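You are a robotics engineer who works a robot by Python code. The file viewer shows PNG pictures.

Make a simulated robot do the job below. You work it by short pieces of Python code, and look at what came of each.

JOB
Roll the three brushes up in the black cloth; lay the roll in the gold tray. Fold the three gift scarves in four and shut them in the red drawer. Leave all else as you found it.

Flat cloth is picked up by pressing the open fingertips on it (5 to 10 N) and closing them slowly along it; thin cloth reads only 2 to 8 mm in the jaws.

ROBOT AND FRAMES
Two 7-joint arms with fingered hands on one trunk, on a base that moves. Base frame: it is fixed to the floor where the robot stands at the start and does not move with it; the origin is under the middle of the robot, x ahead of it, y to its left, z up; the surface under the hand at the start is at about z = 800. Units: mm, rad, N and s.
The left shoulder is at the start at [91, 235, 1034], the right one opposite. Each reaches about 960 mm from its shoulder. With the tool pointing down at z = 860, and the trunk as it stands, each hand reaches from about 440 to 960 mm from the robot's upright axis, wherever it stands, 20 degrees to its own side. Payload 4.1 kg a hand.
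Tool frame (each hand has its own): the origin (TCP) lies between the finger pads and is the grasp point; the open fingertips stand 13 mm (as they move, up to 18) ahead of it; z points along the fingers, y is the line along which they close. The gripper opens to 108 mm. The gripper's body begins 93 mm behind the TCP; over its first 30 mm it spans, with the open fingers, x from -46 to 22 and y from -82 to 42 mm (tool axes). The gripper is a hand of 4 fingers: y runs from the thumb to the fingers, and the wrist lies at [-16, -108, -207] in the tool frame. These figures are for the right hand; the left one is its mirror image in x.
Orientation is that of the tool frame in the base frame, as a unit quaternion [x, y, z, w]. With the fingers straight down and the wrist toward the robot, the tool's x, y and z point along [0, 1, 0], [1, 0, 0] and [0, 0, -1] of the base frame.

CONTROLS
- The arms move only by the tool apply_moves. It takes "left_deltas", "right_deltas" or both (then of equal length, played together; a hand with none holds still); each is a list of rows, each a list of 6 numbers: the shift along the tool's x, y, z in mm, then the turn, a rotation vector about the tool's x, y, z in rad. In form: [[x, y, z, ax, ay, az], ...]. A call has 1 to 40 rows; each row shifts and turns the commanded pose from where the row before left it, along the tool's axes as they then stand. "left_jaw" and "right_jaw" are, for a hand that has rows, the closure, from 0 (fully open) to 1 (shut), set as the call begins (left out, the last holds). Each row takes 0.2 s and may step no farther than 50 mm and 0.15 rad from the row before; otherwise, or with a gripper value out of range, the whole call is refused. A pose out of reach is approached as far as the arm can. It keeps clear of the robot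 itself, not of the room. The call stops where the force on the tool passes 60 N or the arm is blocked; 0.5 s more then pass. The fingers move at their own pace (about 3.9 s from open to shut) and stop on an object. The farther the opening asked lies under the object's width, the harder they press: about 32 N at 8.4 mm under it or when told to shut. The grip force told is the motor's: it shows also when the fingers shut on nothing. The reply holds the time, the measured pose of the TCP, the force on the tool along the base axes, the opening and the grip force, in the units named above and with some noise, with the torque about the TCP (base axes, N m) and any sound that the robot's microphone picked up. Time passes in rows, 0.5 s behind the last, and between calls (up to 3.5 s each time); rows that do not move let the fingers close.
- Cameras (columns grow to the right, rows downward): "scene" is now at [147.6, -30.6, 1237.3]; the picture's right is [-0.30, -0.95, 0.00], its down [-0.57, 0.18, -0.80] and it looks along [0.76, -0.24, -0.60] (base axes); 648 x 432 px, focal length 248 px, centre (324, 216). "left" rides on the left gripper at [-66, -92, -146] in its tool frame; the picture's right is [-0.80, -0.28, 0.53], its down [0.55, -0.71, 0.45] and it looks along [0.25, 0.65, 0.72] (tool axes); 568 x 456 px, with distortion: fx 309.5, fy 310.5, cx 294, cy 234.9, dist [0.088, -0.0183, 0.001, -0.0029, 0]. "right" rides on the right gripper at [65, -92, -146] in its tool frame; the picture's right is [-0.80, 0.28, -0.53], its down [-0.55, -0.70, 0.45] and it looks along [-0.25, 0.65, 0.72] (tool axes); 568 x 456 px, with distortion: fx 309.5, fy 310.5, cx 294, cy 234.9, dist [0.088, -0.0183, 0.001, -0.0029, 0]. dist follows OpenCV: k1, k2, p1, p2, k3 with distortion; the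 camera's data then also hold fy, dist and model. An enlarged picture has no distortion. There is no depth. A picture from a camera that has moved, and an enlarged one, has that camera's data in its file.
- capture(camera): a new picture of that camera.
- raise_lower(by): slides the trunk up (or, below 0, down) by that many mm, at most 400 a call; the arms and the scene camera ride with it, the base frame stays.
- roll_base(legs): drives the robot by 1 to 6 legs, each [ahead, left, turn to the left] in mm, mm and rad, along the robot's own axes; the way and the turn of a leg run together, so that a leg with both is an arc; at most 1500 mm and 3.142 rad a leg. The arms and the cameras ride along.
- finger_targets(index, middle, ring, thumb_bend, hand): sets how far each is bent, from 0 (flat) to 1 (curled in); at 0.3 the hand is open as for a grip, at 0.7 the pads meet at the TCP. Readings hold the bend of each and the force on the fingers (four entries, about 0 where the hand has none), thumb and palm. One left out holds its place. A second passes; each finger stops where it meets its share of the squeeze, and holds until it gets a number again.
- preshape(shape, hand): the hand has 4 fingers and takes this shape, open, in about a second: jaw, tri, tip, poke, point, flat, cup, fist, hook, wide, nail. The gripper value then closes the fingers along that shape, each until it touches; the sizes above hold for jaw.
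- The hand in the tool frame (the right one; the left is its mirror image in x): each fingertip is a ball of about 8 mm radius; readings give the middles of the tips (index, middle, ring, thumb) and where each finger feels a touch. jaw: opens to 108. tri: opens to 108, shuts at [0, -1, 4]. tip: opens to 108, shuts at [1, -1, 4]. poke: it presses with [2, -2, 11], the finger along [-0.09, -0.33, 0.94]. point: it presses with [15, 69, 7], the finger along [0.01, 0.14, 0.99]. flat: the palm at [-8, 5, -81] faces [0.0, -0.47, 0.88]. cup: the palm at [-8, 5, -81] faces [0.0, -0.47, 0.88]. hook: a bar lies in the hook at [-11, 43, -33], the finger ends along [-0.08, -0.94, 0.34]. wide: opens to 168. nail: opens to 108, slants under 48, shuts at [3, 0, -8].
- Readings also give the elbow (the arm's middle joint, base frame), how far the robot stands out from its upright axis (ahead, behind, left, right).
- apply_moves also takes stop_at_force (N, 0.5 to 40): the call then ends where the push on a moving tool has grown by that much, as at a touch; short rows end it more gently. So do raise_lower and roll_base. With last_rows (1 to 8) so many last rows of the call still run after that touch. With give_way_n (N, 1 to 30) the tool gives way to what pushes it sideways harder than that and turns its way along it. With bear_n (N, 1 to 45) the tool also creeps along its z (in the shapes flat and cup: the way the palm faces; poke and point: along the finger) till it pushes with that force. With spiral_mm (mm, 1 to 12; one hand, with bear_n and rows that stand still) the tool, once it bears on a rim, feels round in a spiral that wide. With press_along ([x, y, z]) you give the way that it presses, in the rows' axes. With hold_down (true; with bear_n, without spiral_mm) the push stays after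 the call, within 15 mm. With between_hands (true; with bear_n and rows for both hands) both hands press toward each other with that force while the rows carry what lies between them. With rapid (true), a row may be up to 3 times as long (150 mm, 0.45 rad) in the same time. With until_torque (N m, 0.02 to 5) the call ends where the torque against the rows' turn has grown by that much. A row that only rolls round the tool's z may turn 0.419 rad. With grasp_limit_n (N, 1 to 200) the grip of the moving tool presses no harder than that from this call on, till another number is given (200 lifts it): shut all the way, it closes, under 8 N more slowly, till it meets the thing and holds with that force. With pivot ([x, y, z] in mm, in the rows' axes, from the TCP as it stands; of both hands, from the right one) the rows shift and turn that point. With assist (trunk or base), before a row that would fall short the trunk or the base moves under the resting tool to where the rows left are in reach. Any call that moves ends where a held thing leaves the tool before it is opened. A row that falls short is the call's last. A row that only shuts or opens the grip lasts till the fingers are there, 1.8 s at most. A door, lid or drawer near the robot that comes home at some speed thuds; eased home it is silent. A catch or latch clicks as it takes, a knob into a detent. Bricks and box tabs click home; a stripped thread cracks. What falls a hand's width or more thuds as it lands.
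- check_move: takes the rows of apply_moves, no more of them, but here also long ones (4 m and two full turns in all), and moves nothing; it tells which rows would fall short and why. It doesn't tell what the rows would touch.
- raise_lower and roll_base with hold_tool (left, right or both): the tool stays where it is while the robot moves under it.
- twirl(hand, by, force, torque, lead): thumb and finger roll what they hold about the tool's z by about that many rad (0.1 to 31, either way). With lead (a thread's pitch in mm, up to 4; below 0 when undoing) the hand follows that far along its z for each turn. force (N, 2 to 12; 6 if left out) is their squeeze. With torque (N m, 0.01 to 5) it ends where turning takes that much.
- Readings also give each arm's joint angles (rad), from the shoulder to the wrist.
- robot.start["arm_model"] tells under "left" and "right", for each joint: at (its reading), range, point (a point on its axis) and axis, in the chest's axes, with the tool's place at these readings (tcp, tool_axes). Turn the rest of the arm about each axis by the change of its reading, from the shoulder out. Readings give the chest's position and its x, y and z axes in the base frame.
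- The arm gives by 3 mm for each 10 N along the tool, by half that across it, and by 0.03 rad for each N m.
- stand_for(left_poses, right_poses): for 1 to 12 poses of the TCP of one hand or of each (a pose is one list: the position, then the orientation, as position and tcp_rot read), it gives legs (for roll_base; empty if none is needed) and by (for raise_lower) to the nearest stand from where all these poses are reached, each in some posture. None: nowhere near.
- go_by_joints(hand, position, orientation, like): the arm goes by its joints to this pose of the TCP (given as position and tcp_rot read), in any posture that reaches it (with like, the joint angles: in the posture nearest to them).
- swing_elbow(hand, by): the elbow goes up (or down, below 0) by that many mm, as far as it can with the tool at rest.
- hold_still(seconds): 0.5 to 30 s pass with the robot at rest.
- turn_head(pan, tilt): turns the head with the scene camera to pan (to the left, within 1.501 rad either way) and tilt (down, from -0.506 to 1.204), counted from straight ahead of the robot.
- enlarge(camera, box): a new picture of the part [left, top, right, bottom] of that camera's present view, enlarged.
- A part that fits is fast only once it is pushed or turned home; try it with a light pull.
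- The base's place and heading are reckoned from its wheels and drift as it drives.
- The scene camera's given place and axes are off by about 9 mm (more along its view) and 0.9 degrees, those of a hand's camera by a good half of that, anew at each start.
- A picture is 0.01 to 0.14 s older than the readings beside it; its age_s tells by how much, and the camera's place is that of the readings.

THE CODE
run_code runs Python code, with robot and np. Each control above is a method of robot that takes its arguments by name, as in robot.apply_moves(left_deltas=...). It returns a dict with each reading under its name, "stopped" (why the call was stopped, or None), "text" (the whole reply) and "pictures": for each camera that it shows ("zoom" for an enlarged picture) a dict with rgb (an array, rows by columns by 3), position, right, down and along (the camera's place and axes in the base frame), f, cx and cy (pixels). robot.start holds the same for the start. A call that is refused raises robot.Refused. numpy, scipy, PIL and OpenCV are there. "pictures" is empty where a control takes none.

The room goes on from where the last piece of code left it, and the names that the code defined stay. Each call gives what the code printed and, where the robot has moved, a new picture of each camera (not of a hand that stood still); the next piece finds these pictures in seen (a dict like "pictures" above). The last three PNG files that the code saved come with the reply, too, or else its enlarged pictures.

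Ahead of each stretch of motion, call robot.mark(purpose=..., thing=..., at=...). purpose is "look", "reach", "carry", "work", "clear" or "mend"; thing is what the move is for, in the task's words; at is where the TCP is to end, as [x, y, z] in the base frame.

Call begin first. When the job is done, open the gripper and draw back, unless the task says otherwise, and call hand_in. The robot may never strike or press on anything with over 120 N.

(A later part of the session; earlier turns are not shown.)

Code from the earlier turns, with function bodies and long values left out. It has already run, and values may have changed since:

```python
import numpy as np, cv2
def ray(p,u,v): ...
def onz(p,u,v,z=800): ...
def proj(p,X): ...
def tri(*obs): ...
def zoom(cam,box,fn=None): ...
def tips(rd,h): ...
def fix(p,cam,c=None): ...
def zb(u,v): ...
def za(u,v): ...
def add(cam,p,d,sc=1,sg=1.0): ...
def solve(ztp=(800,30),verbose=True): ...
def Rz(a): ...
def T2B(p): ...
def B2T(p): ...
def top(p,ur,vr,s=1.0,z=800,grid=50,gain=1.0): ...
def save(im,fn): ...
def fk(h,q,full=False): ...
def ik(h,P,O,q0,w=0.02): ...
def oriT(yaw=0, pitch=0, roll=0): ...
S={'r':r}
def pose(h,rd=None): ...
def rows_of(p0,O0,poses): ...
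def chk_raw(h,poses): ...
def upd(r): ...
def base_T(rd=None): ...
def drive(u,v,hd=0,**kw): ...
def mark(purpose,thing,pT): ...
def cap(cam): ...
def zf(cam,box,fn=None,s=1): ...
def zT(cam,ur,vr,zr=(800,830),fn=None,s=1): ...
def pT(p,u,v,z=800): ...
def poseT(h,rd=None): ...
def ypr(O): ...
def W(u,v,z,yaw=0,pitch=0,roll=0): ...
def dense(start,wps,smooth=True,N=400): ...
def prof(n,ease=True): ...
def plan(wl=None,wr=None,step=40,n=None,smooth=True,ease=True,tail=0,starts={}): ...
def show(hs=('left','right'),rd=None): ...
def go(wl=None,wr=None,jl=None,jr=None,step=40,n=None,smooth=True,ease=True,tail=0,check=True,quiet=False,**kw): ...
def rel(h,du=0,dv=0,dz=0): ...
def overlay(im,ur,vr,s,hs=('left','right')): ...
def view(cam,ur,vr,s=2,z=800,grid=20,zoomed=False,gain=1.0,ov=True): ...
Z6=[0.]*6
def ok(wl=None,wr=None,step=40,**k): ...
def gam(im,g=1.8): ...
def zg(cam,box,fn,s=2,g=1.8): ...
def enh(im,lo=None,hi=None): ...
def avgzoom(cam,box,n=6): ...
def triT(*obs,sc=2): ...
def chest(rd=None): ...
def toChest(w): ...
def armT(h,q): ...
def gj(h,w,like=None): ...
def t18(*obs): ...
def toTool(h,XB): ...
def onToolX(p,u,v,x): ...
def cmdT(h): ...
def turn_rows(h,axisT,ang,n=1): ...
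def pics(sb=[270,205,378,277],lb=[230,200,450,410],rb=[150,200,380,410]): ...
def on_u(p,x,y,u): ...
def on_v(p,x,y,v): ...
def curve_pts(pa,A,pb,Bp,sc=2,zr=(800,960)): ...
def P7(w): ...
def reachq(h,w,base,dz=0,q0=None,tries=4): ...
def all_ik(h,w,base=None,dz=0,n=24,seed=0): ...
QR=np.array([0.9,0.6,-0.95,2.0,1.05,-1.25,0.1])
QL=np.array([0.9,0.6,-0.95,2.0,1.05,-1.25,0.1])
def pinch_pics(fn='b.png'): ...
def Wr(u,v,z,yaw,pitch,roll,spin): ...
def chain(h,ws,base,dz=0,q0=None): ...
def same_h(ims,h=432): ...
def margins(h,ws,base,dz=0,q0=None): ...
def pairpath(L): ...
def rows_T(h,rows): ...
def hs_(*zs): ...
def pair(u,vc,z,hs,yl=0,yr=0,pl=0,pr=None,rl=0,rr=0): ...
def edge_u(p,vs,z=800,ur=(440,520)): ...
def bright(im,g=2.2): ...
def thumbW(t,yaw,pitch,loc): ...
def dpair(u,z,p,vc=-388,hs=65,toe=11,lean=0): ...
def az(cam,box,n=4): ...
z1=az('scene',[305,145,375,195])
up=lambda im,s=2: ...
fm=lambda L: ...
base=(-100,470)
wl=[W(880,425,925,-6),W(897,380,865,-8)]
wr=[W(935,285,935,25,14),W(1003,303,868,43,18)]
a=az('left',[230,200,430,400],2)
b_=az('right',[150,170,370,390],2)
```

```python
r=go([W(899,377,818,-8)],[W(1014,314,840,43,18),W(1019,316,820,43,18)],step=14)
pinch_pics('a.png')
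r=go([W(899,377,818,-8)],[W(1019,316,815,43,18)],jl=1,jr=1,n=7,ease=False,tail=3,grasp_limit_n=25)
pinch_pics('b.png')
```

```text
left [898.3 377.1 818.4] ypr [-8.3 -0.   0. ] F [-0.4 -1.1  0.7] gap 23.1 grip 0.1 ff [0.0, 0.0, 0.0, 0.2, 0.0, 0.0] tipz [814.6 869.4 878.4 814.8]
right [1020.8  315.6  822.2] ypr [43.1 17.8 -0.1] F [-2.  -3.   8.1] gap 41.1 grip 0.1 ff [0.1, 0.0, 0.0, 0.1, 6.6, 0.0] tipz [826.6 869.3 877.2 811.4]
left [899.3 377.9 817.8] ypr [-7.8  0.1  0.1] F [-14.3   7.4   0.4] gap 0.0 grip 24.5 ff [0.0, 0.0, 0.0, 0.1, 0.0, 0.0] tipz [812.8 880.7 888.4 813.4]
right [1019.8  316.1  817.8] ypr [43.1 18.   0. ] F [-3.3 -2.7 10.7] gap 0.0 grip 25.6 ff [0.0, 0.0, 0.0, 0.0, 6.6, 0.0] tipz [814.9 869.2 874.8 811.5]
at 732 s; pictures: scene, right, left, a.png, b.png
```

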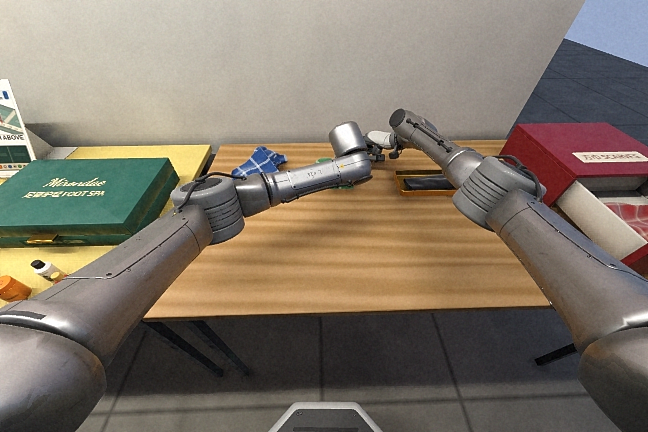

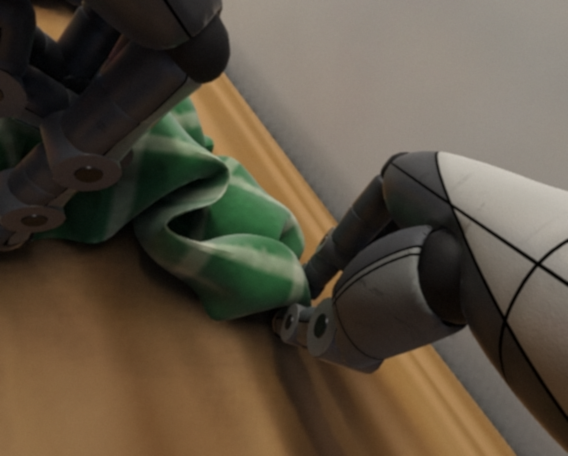

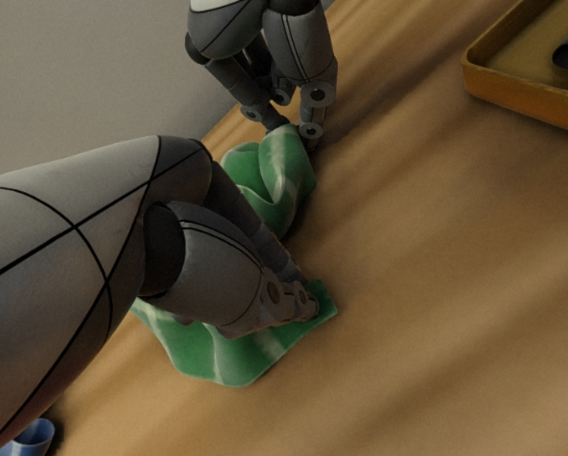

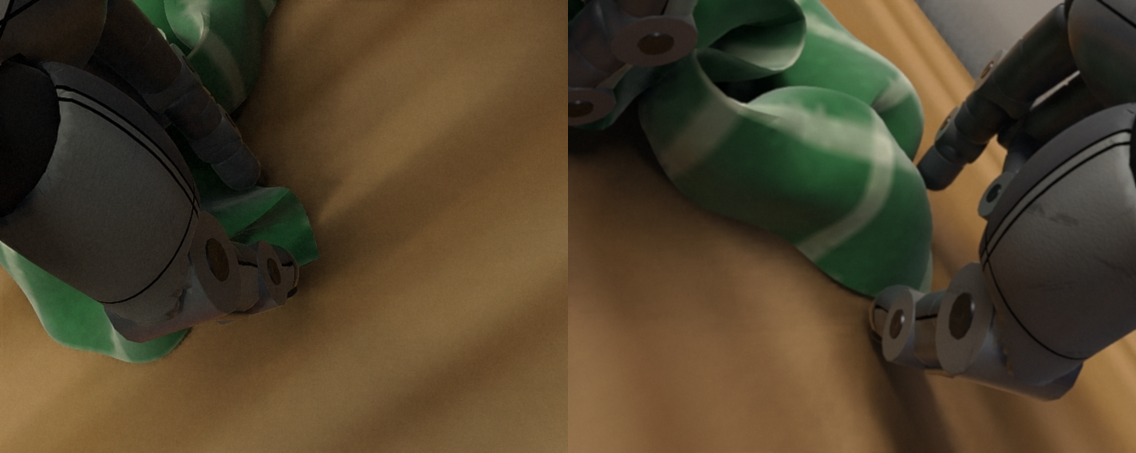

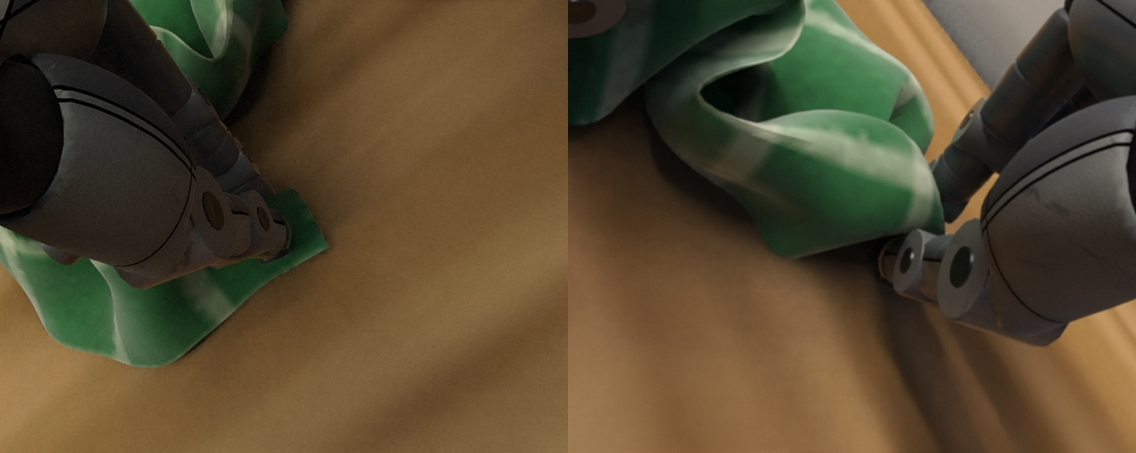

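```python
mark('carry','green scarf',(860,400,1140))
r=go([W(890,390,852,-12)],[W(1012,310,850,38,18)],step=14,tail=1)
pinch_pics('b.png')
```

```text
left [890.3 390.2 852. ] ypr [-12.1   0.    0.3] F [-0.2 -1.   0.7] gap 0.0 grip 25.4 ff [0.0, 0.1, 0.0, 0.0, 0.0, 0.0] tipz [847.  914.9 922.7 847.6]
right [1009.8  310.5  843.9] ypr [37.9 17.9 -0.1] F [-0.9 -3.1  0.7] gap 0.0 grip 24.6 ff [0.0, 0.0, 0.1, 0.0, 0.1, 0.0] tipz [841.  903.9 909.3 837.7]
at 733 s; pictures: scene, right, left, b.png
```

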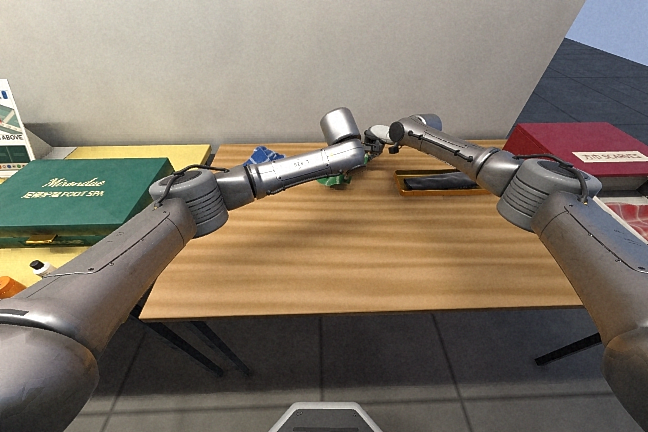

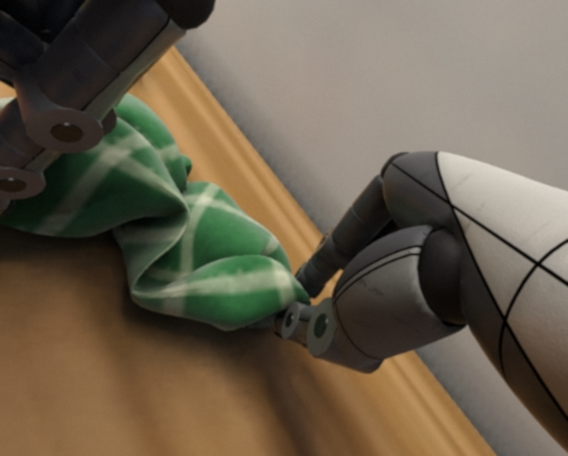

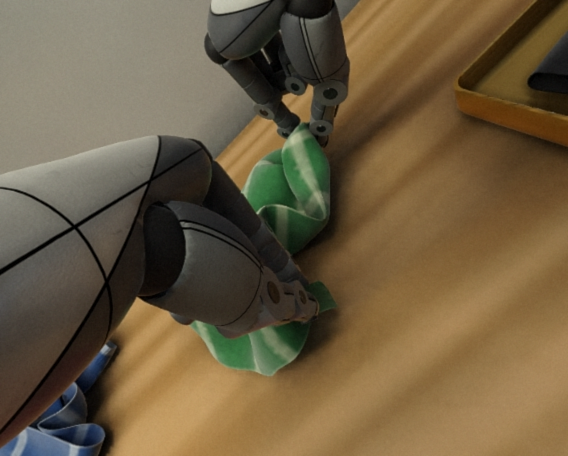

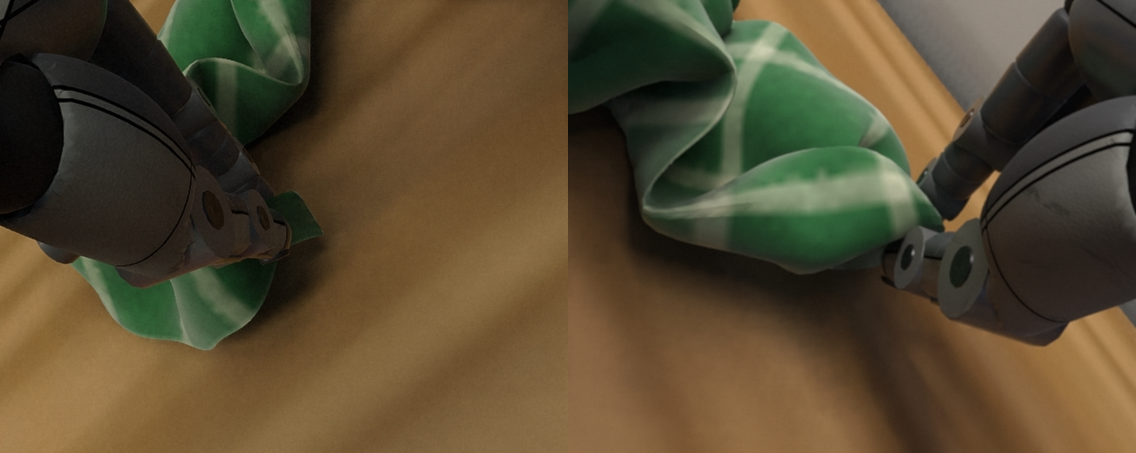

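```python
for pl_,yl in ((10,-55),(20,-45)):
    wl=[W(880,440,920,-25,pl_*.3),W(865,500,1030,yl*.8,pl_*.7),W(850,535,1145,yl,pl_)]
    wr=[W(975,295,920,25,18),W(905,285,1030,0,20),W(850,285,1145,-15,22)]
    o=ok(wl,wr,step=30);print(o)
    if o[0]: break
r=go(wl,wr,step=30,tail=2)
z1=zT('scene',(820,900),(230,590),(790,1170));save(z1['rgb'],'a.png')
```

```text
(True, 'every row is in reach')
left [ 850.4  534.6 1146. ] ypr [-55.1  10.4  -0.3] F [-0.6 -5.7  0.8] gap 0.0 grip 25.1 ff [0.0, 0.0, 0.0, 0.0, 0.1, 0.0] tipz [1141.9 1207.2 1214.4 1140.3]
right [ 847.1  287.3 1147. ] ypr [-15.5  22.2   0.6] F [-0.9  5.2  0.4] gap 0.0 grip 25.1 ff [0.0, 0.0, 0.0, 0.1, 0.1, 0.0] tipz [1144.6 1205.1 1210.  1140.2]
at 741 s; pictures: scene, right, left, a.png
```

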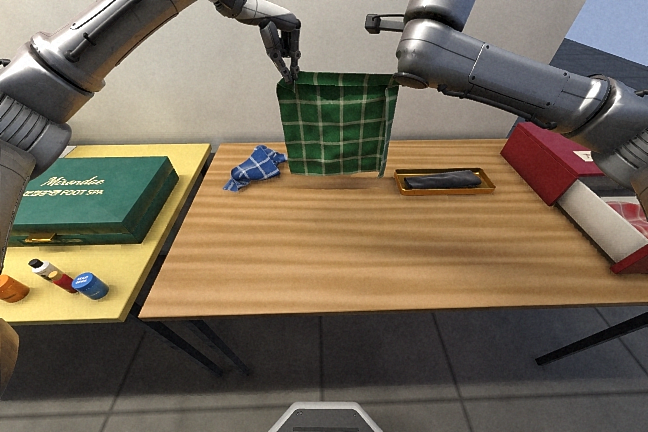

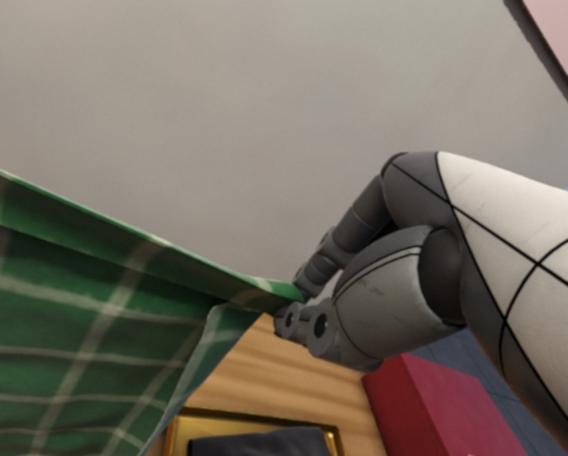

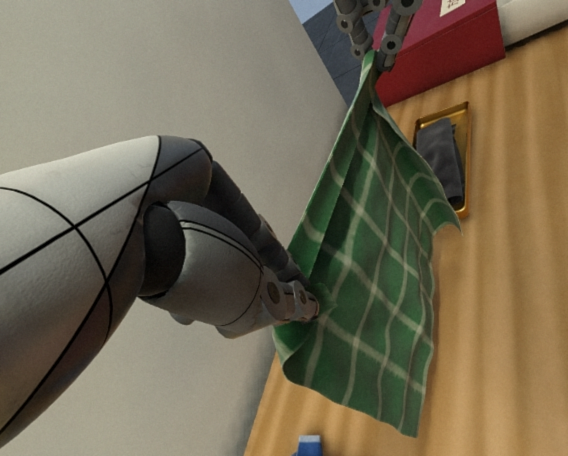

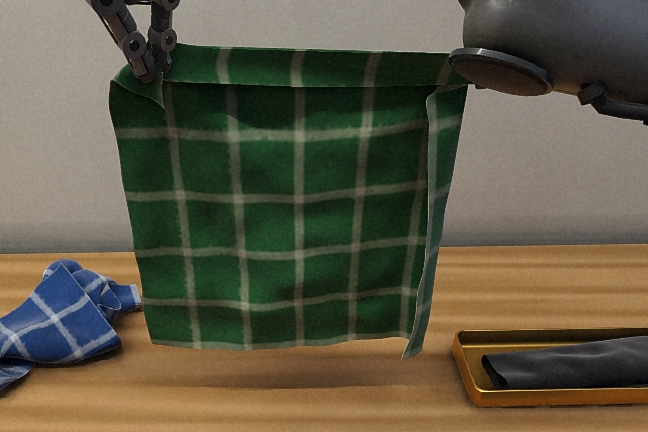

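```python
for yw,p,rl in ((0,10,-45),(10,15,-40),(15,20,-35),(20,22,-25)):
    wr=[W(848,293,1146,yw,p,rl)];o=ok(None,wr);print(yw,p,rl,o)
    if o[0]: break
r=go(None,wr,step=30,tail=2)
z1=zT('scene',(820,900),(230,590),(790,1170));save(z1['rgb'],'a.png')
```

```text
0 10 -45 (True, 'every row is in reach')
right [ 847.7  293.6 1146.6] ypr [  0.  10. -45.] F [-3.1  3.7  1.8] gap 0.0 grip 25.4 ff [0.1, 0.0, 0.0, 0.0, 0.0, 0.0] tipz [1142.2 1196.6 1213.5 1142.2]
at 746 s; pictures: scene, right, a.png
```

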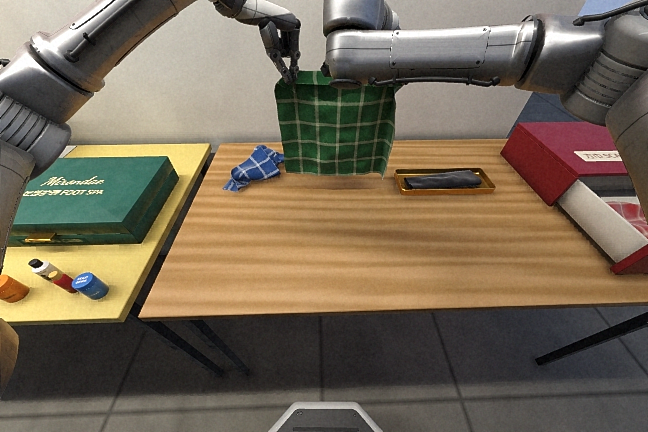

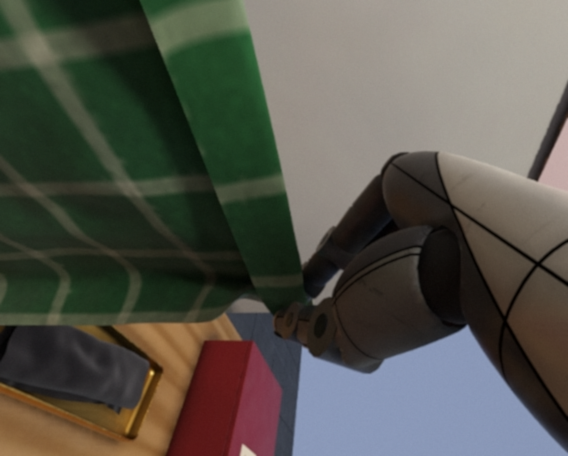

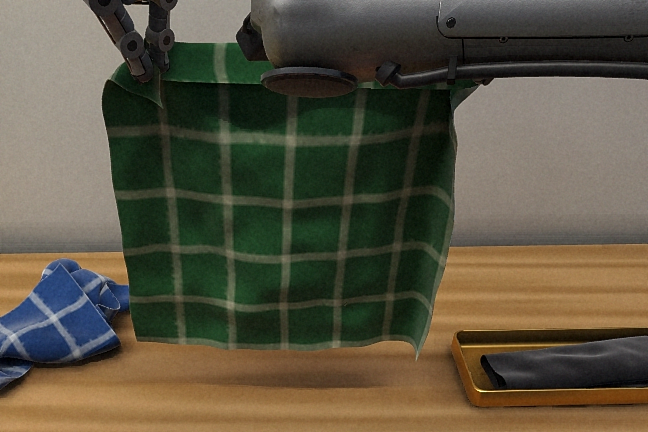

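```python
def laypath(u1,yl,yr,rr):
    L=[(858,1125,0),(835,1090,.1),(760,1010,.35),(680,930,.6),(605,858,.85),(u1,822,1)]
    wl=[W(u,535,z,-55+(yl+55)*s,10*(1-s)) for u,z,s in L];wr=[W(u,299,z,yr*min(1,2.5*s),10*(1-s),-45+(rr+45)*s**2) for u,z,s in L]
    return wl,wr
for a_ in ((552,-70,20,-25),(560,-60,20,-15),(570,-55,15,-10),(580,-55,10,0)):
    print(a_,ok(*laypath(*a_),step=30))
```

```text
(552, -70, 20, -25) (True, 'every row is in reach')
(560, -60, 20, -15) (True, 'every row is in reach')
(570, -55, 15, -10) (True, 'every row is in reach')
(580, -55, 10, 0) (True, 'every row is in reach')
at 746 s; pictures: scene
```

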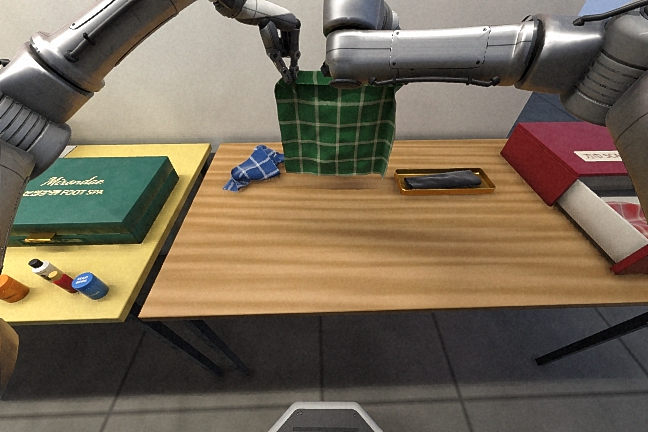

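```python
mark('work','green scarf',(540,417,822))
wl,wr=laypath(540,-70,20,-25);print(ok(wl,wr,step=30))
r=go(wl,wr,step=30,tail=1)
save(view('scene',(470,900),(200,640),s=2,zoomed=True),'a.png');pinch_pics('b.png')
```

```text
(False, 'right hand would fall short: row 17 (row 17: joint 4, 6 at its end (1 is at the shoulder); short by 23.0 mm and 0.035 rad; another posture of the arm reaches the last pose; with assist the robot looks')
right hand would fall short: row 17 (row 17: joint 4, 6 at its end (1 is at the shoulder); short by 23.0 mm and 0.035 rad; another posture of the arm reaches the last pose; with assist the robot looks for a place from which the rows are in reach)
left fingertips at the last pose, as now bent (base frame): [[669.0, 352.0, 817.0], [680.0, 361.0, 885.0], [697.0, 364.0, 893.0], [669.0, 366.0, 818.0]]
right fingertips at the last pose, as now bent (base frame): [[607.0, 127.0, 815.0], [599.0, 146.0, 883.0], [597.0, 133.0, 897.0], [592.0, 126.0, 818.0]]
Traceback (most recent call last):
  File "code242", line 4, in <module>
    r=go(wl,wr,step=30,tail=1)
  File "code12", line 44, in go
    if 'short' in c['text'] and 'assist' not in kw: print(c['text']);raise RuntimeError('would fall short')
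                                                                     ^^^^^^^^^^^^^^^^^^^^^^^^^^^^^^^^^^^^^^
RuntimeError: would fall short
at 746 s; pictures: scene
```

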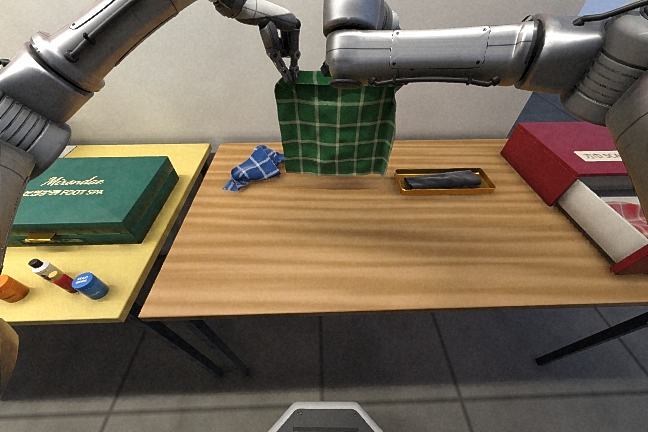

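```python
def laypath(u1,yl,yr,rr):
    L=[(878,1128,0),(860,1090,.1),(782,1010,.35),(700,930,.6),(620,858,.85),(u1,822,1)]
    wl=[W(u,535,z,-55+(yl+55)*s,10*(1-s)) for u,z,s in L];wr=[W(u,299,z,yr*min(1,2.5*s),10*(1-s),-45+(rr+45)*s**2) for u,z,s in L]
    return wl,wr
wl,wr=laypath(556,-70,20,-22);print(ok(wl,wr,step=30))
r=go(wl,wr,step=30,tail=1)
save(view('scene',(470,900),(200,640),s=2,zoomed=True),'a.png');pinch_pics('b.png')
```

```text
(True, 'every row is in reach')
left [554.8 536.  822.1] ypr [-69.7  -0.4  -0.2] F [-0.7 -1.9  0.9] gap 0.0 grip 24.6 ff [0.0, 0.1, 0.0, 0.1, 0.1, 0.1] tipz [816.9 885.  892.6 817.8]
right [555.8 295.5 821.1] ypr [ 20.1  -0.4 -21.9] F [-1.   0.4  0.8] gap 0.0 grip 24.6 ff [0.1, 0.0, 0.1, 0.1, 0.0, 0.0] tipz [815.6 883.4 896.5 818. ]
at 751 s; pictures: scene, right, left, a.png, b.png
```

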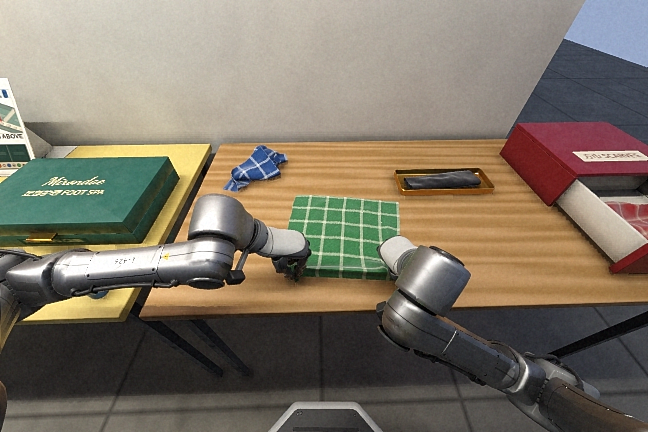

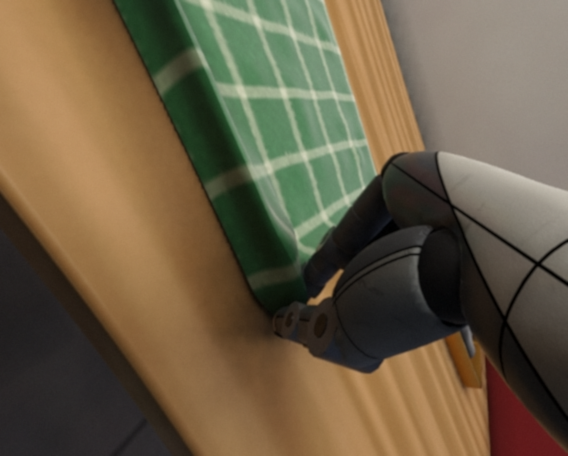

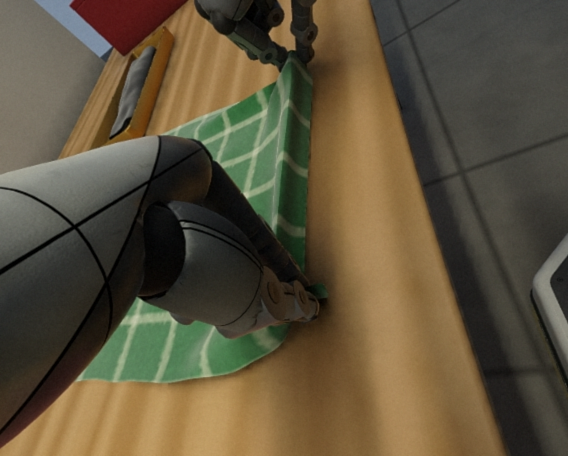

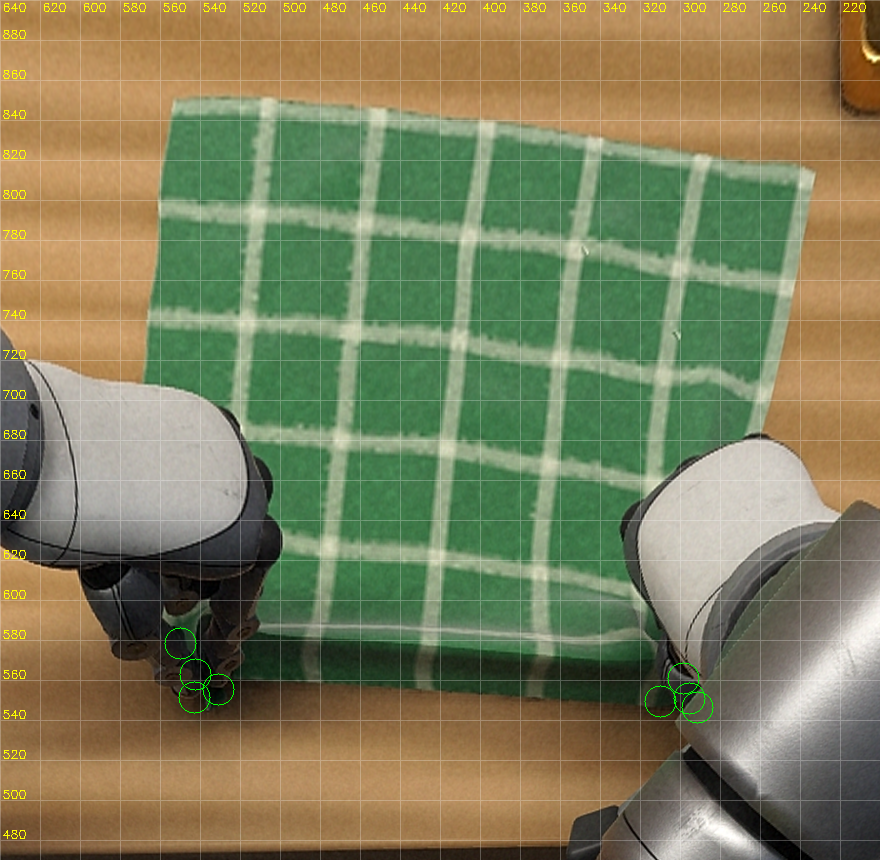

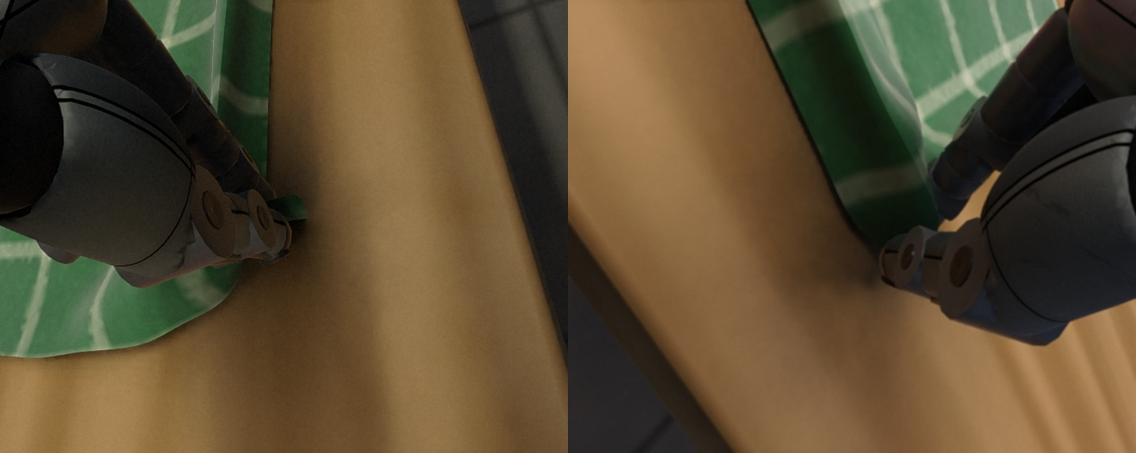

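```python
mark('clear','green scarf',(560,417,870))
r=upd(robot.apply_moves(left_deltas=[Z6]*3,right_deltas=[Z6]*3,left_jaw=.73,right_jaw=.73))
mark('reach','green scarf',(672,417,812))
wl=[W(555,538,862,-72),W(600,565,890,-115),W(670,560,880,-165),W(690,553,858,-182)]
wr=[W(557,294,860,18,0,-18),W(600,275,885,8,0,-8),W(645,278,875,-3),W(656,280,858,-6)]
print(ok(wl,wr))
r=go(wl,wr,step=40)
save(view('scene',(470,900),(200,640),s=2,zoomed=True),'a.png');pinch_pics('b.png')
print(np.round(r['left_joint angles'],2))
```

```text
(False, "right hand would fall short: row 5, 6, 7, 8, 9, 10 (row 5: the arm would meet the robot's body; short by 6.0 mm and 0.017 rad; another posture of the arm reaches the last pose; with assist the robot l")
right hand would fall short: row 5, 6, 7, 8, 9, 10 (row 5: the arm would meet the robot's body; short by 6.0 mm and 0.017 rad; another posture of the arm reaches the last pose; with assist the robot looks for a place from which the rows are in reach)
left fingertips at the last pose, as now bent (base frame): [[798.0, 338.0, 854.0], [821.0, 321.0, 909.0], [819.0, 303.0, 918.0], [842.0, 323.0, 855.0]]
right fingertips at the last pose, as now bent (base frame): [[729.0, 71.0, 854.0], [701.0, 72.0, 910.0], [691.0, 58.0, 918.0], [687.0, 88.0, 855.0]]
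Traceback (most recent call last):
  File "code244", line 8, in <module>
    r=go(wl,wr,step=40)
  File "code12", line 44, in go
    if 'short' in c['text'] and 'assist' not in kw: print(c['text']);raise RuntimeError('would fall short')
                                                                     ^^^^^^^^^^^^^^^^^^^^^^^^^^^^^^^^^^^^^^
RuntimeError: would fall short
at 754 s; pictures: scene, right, left
```

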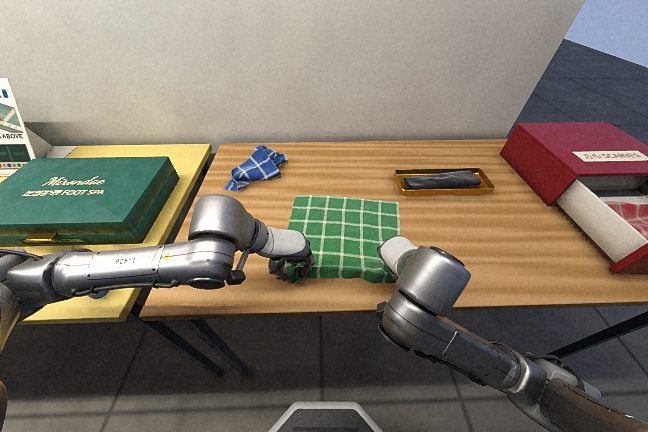

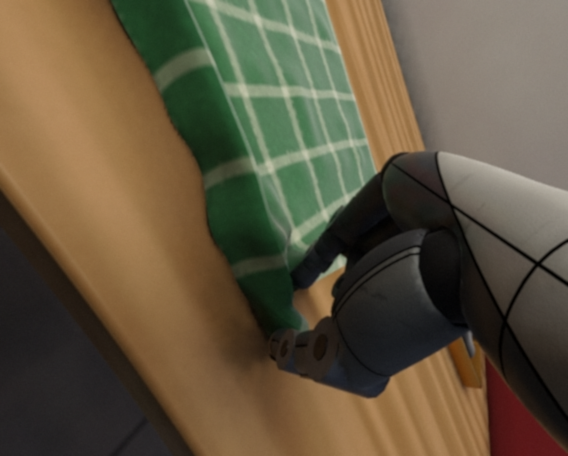

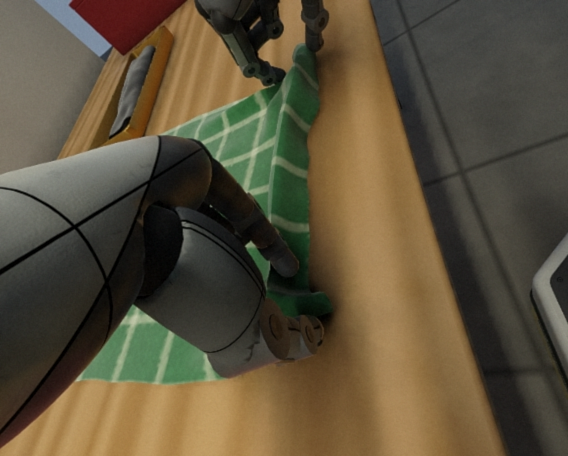

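```python
print(np.round(S['r']['right_joint angles'],2),np.round(B2T(S['r']['right_elbow'])),np.round(QR,2),np.round(S['r']['left_joint angles'],2))
for wr in ([W(565,292,862,20,0,-20),W(620,270,885,18,0,-15),W(655,275,880,8,0,-5),W(656,280,858,-6)],
           [W(565,292,862,25,0,-20),W(620,250,885,25,0,-10),W(660,260,880,15,0,0),W(656,280,858,0)],
           [W(565,292,862,20,0,-20),W(640,280,890,15,0,-20),W(690,275,885,5,0,-8),W(656,280,858,-6)]):
    print(robot.check_move(**plan(None,wr,40))['text'].split('\n')[0])
```

```text
[ 0.31  0.48 -0.88  2.52 -0.13 -1.98  0.48] [320.  79. 808.] [ 0.9   0.6  -0.95  2.    1.05 -1.25  0.1 ] [ 0.74  0.95 -1.06  2.47  0.87 -1.11  0.39]
right hand would fall short: row 3, 4, 5 (row 3: the arm would meet the robot's body; short by 10.0 mm and 0.017 rad; another posture of the arm reaches the last pose; with assist the robot looks for a place from which the rows are in reach)
right hand would fall short: row 3, 4, 5 (row 3: the arm would meet the robot's body; short by 12.0 mm and 0.035 rad; another posture of the arm reaches the last pose; with assist the robot looks for a place from which the rows are in reach)
right hand would fall short: row 3, 4 (row 3: the arm would meet the robot's body; short by 11.0 mm and 0.017 rad; another posture of the arm reaches the last pose; with assist the robot looks for a place from which the rows are in reach)
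at 754 s; pictures: scene
```

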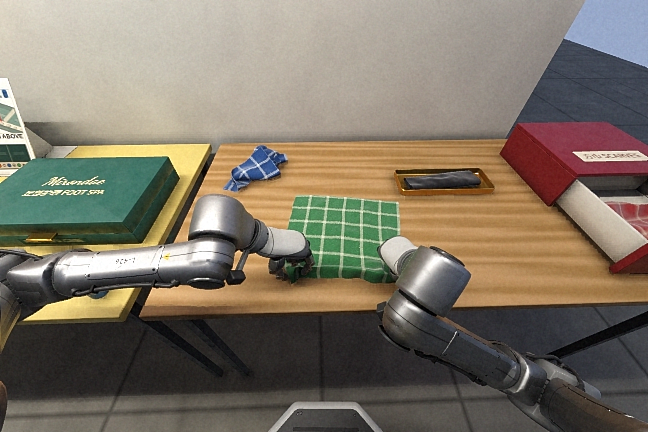

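```python
for wr in ([W(560,294,850,20,0,-22)],[W(575,290,860,20,-8,-15)],[W(570,290,860,20,-10,-10),W(620,275,880,10,-10,0),W(656,280,858,-6)],[W(580,285,858,10,-15,-15),W(630,270,880,0,-12,-5),W(656,280,858,-6)],[W(575,285,858,20,0,-5),W(620,250,880,10,0,10),W(656,280,858,-6)]):
    print(robot.check_move(**plan(None,wr,40))['text'].split('\n')[0][:150])
b=base_T()[:2]
for q0 in (S['r']['right_joint angles'],QR):
    print(reachq('right',poseT('right'),b,0,q0,tries=1))
```

```text
every row is in reach
right hand would fall short: row 1, 2 (row 1: joint 4, 6 at its end (1 is at the shoulder); short by 14.0 mm and 0.052 rad; another posture of the arm
right hand would fall short: row 2, 3, 4 (row 2: joint 4, 6 at its end (1 is at the shoulder); short by 10.0 mm and 0.052 rad; another posture of the 
right hand would fall short: row 2, 3, 4, 5, 6 (row 2: joint 6 at its end (1 is at the shoulder); short by 5.0 mm and 0.035 rad; another posture of th
right hand would fall short: row 4, 5, 6 (row 4: the arm would meet the robot's body; short by 17.0 mm and 0.122 rad; another posture of the arm reach
(array([ 0.265,  0.407, -0.821,  2.493, -0.171, -1.967,  0.375]), np.float64(0.00016417428136276127), array([1.416, 0.808, 1.745, 0.02 , 2.691, 0.04 , 2.627]))
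(array([ 0.265,  0.407, -0.821,  2.493, -0.171, -1.967,  0.375]), np.float64(0.0005431078869132493), array([1.416, 0.808, 1.745, 0.02 , 2.691, 0.04 , 2.627]))
at 754 s; pictures: scene
```

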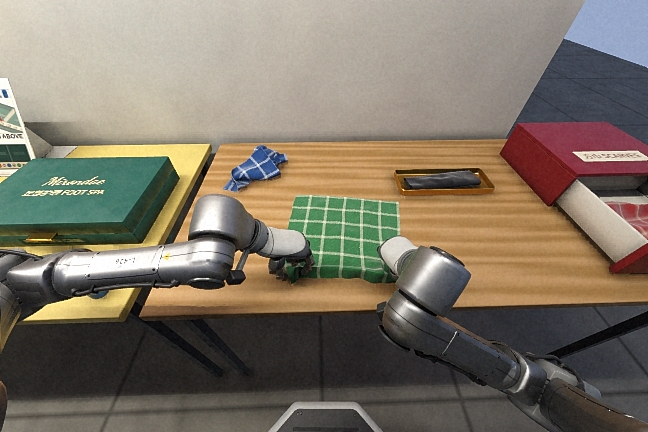

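```python
wl=[W(555,538,862,-72),W(600,565,890,-115),W(670,560,880,-165),W(690,553,858,-182)]
for wr in ([W(560,294,852,20,0,-22),W(640,285,880,20,12,-22)],[W(560,294,852,20,0,-22),W(620,290,875,22,8,-25)],[W(560,294,852,20,0,-22),W(590,292,865,20,5,-22)]):
    o=ok(wl,wr);print(o)
    if o[0]: break
r=go(wl,wr,step=40)
r=upd(robot.swing_elbow(hand='right',by=180));print(r['text'].split('\n')[0]);print(np.round(r['right_joint angles'],2),np.round(B2T(r['right_elbow'])),np.round(r['left_joint angles'],2))
save(view('scene',(470,900),(200,640),s=2,zoomed=True),'a.png')
```

```text
(True, 'every row is in reach')
left [690.9 552.2 858.1] ypr [177.9  -0.    0.2] F [-0.9 -1.4  1.4] gap 32.3 grip 0.1 ff [0.0, 0.0, 0.0, 0.0, 0.0, 0.1] tipz [853.9 909.7 918.2 854.1]
right [640.  284.9 880.2] ypr [ 19.8  11.9 -22. ] F [-0.9 -2.   0.3] gap 28.8 grip 0.0 ff [0.0, 0.0, 0.1, 0.0, 0.0, 0.0] tipz [881.  928.8 942.8 872.7]
time: 759.4
[ 0.7   0.88 -1.11  2.5   0.07 -1.72  0.98] [417. -26. 959.] [ 1.38  0.61 -1.25  1.49  2.08 -1.81 -1.96]
at 759 s; pictures: scene, right, left, a.png
```

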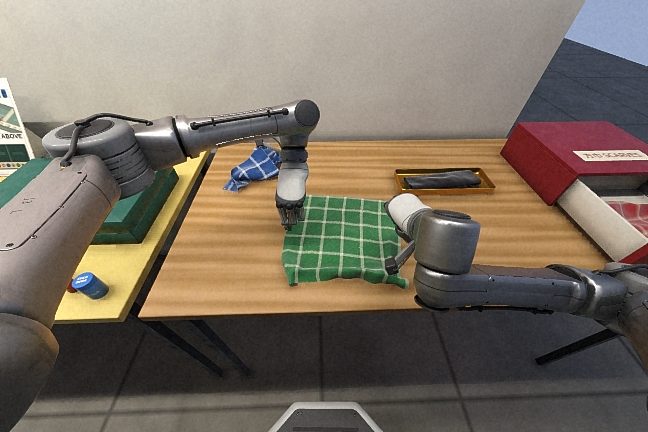

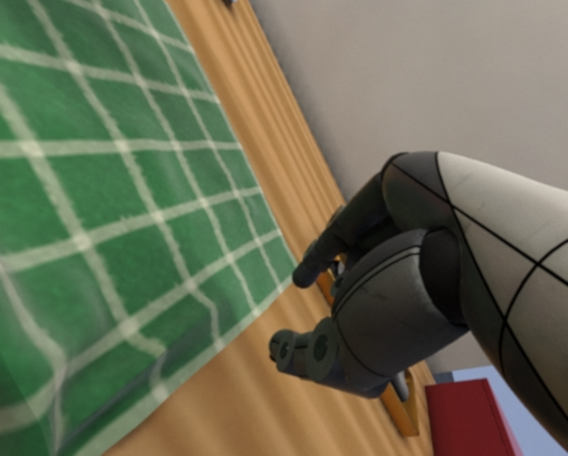

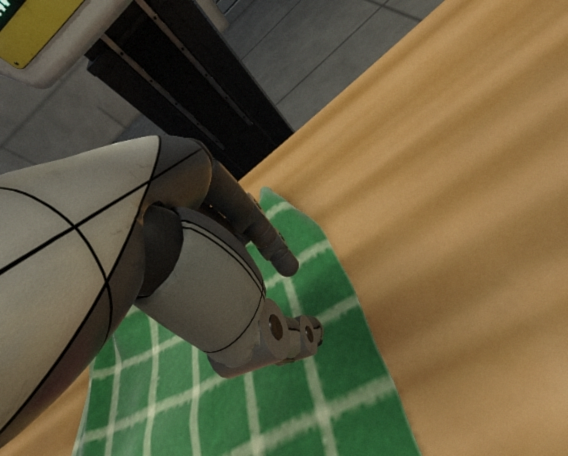

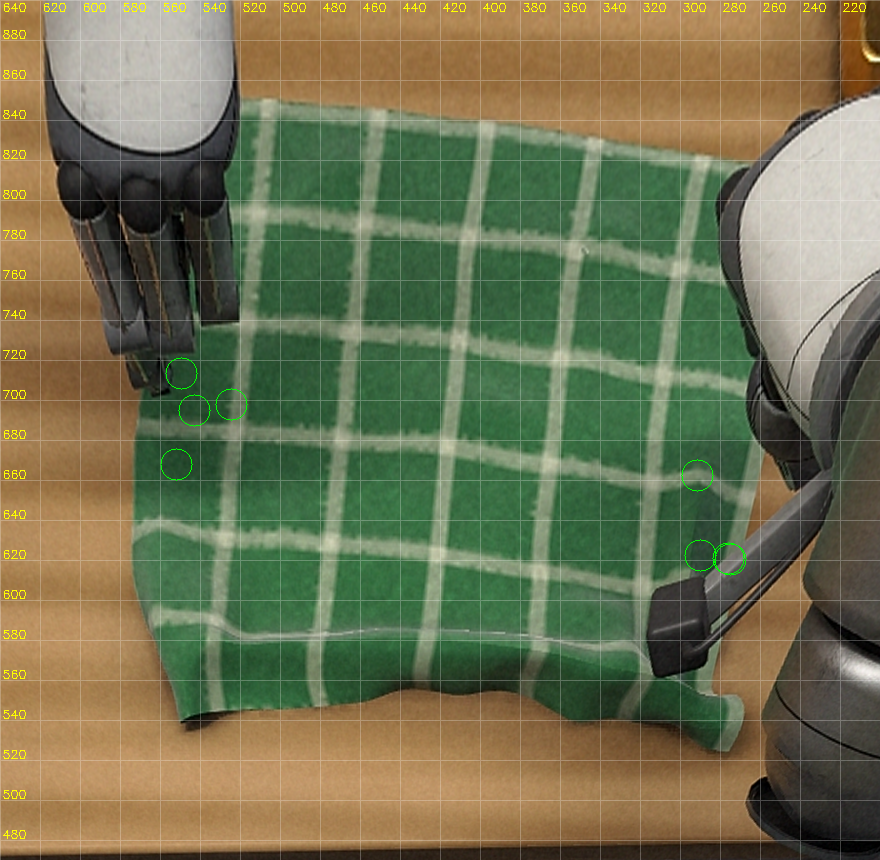

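```python
wl=[W(689,552,832,-185)];wr=[W(655,282,862,0,2,-5),W(655,281,832,-6)]
print(ok(wl,wr))
r=go(wl,wr,jl=.73,jr=.73,step=30)
a=view('left',(630,750),(500,620),s=4,z=803,zoomed=True);b_=view('right',(600,720),(230,350),s=4,z=803,zoomed=True)
save(np.hstack([a,b_]),'a.png')
```

```text
(True, 'every row is in reach')
left [688.2 552.9 833.1] ypr [175.2  -0.1  -0.2] F [ 1.1 -0.8  1.1] gap 32.3 grip 0.0 ff [0.0, 0.1, 0.0, 0.1, 0.1, 0.0] tipz [828.8 884.7 893.  829.1]
right [654.5 280.7 832.3] ypr [-6.1 -0.2  0.1] F [-1.6 -1.9 -0.1] gap 28.8 grip 0.0 ff [0.1, 0.0, 0.0, 0.0, 0.0, 0.1] tipz [828.1 883.4 892.4 829.1]
at 763 s; pictures: scene, right, left, a.png
```

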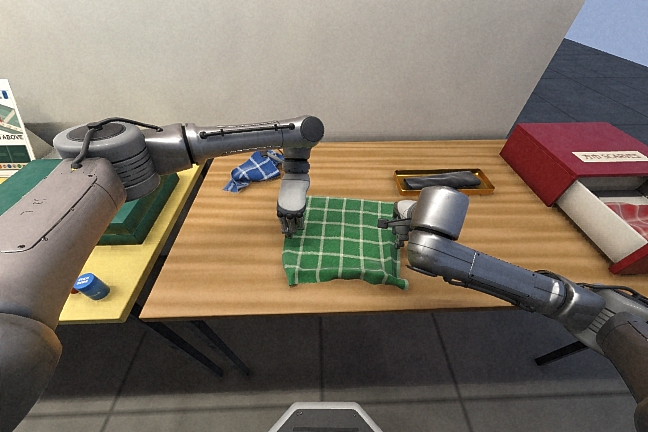

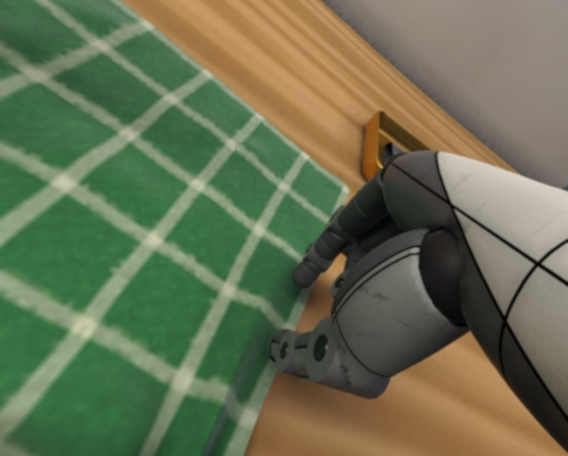

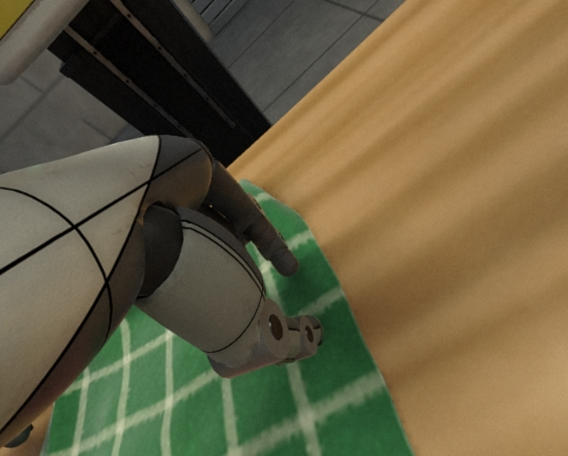

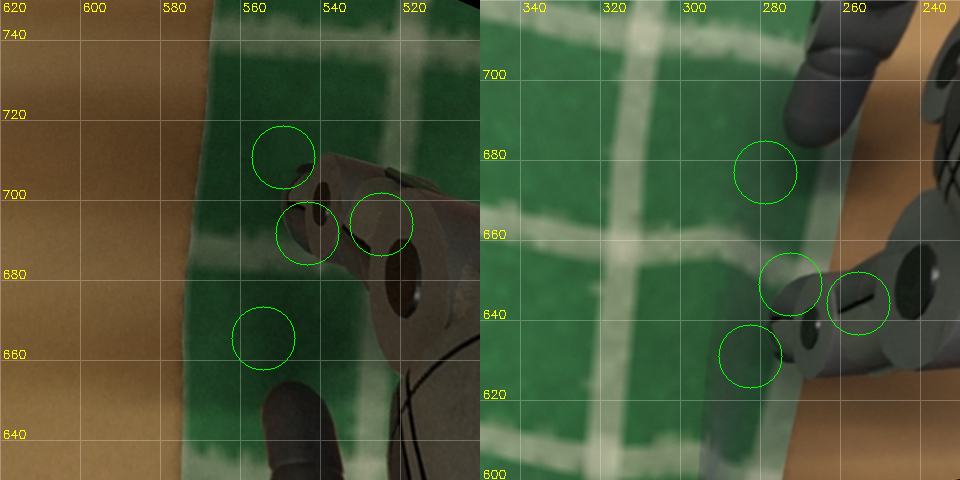

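```python
r=go([W(691,554,811,-185)],[W(657,281,812,-6)],step=10,tail=1)
r=upd(robot.apply_moves(left_deltas=[Z6]*10,right_deltas=[Z6]*10,left_jaw=1,right_jaw=1,grasp_limit_n=25));show(['left','right'])
mark('work','green scarf',(675,417,985))
r=go([W(691,553,838,-185)],[W(657,282,838,-6)],step=14,tail=1)
pinch_pics('b.png')
```

```text
left [690.8 554.2 811.4] ypr [174.7   0.1  -0.3] F [-1.5 -0.   2.9] gap 28.6 grip 11.7 ff [0.0, 0.0, 0.0, 0.0, 0.1, 0.1] tipz [808.3 864.2 872.4 809.1]
right [656.8 281.1 814. ] ypr [-6.1 -0.   0.2] F [-0.9 -1.9  4.3] gap 29.5 grip 0.1 ff [3.5, 0.0, 0.0, 0.0, 0.0, 0.1] tipz [809.9 865.1 874.  810.7]
left [691.2 554.3 812.8] ypr [174.7   0.1  -0.3] F [-0.7 -0.6  5.9] gap 8.8 grip 24.9 ff [0.1, 0.1, 0.0, 0.0, 0.0, 0.0] tipz [809.9 876.9 883.8 811.8]
right [656.8 281.4 814.6] ypr [-6.1 -0.1  0.2] F [-0.6  0.   5.6] gap 0.0 grip 24.7 ff [0.1, 0.0, 0.0, 0.0, 0.0, 0.0] tipz [809.5 877.2 885.7 810.7]
left [691.5 553.1 835.8] ypr [175.2  -0.    0.2] F [ 0.6 -0.7  0.3] gap 7.0 grip 25.5 ff [0.0, 0.1, 0.1, 0.0, 0.1, 0.0] tipz [832.9 900.  907.1 833.6]
right [657.  282.4 835.3] ypr [-5.7  0.3 -0.4] F [-0.7 -1.1  1.2] gap 0.0 grip 25.3 ff [0.0, 0.1, 0.0, 0.0, 0.0, 0.1] tipz [830.2 897.9 906.6 831.3]
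at 770 s; pictures: scene, right, left, b.png
```

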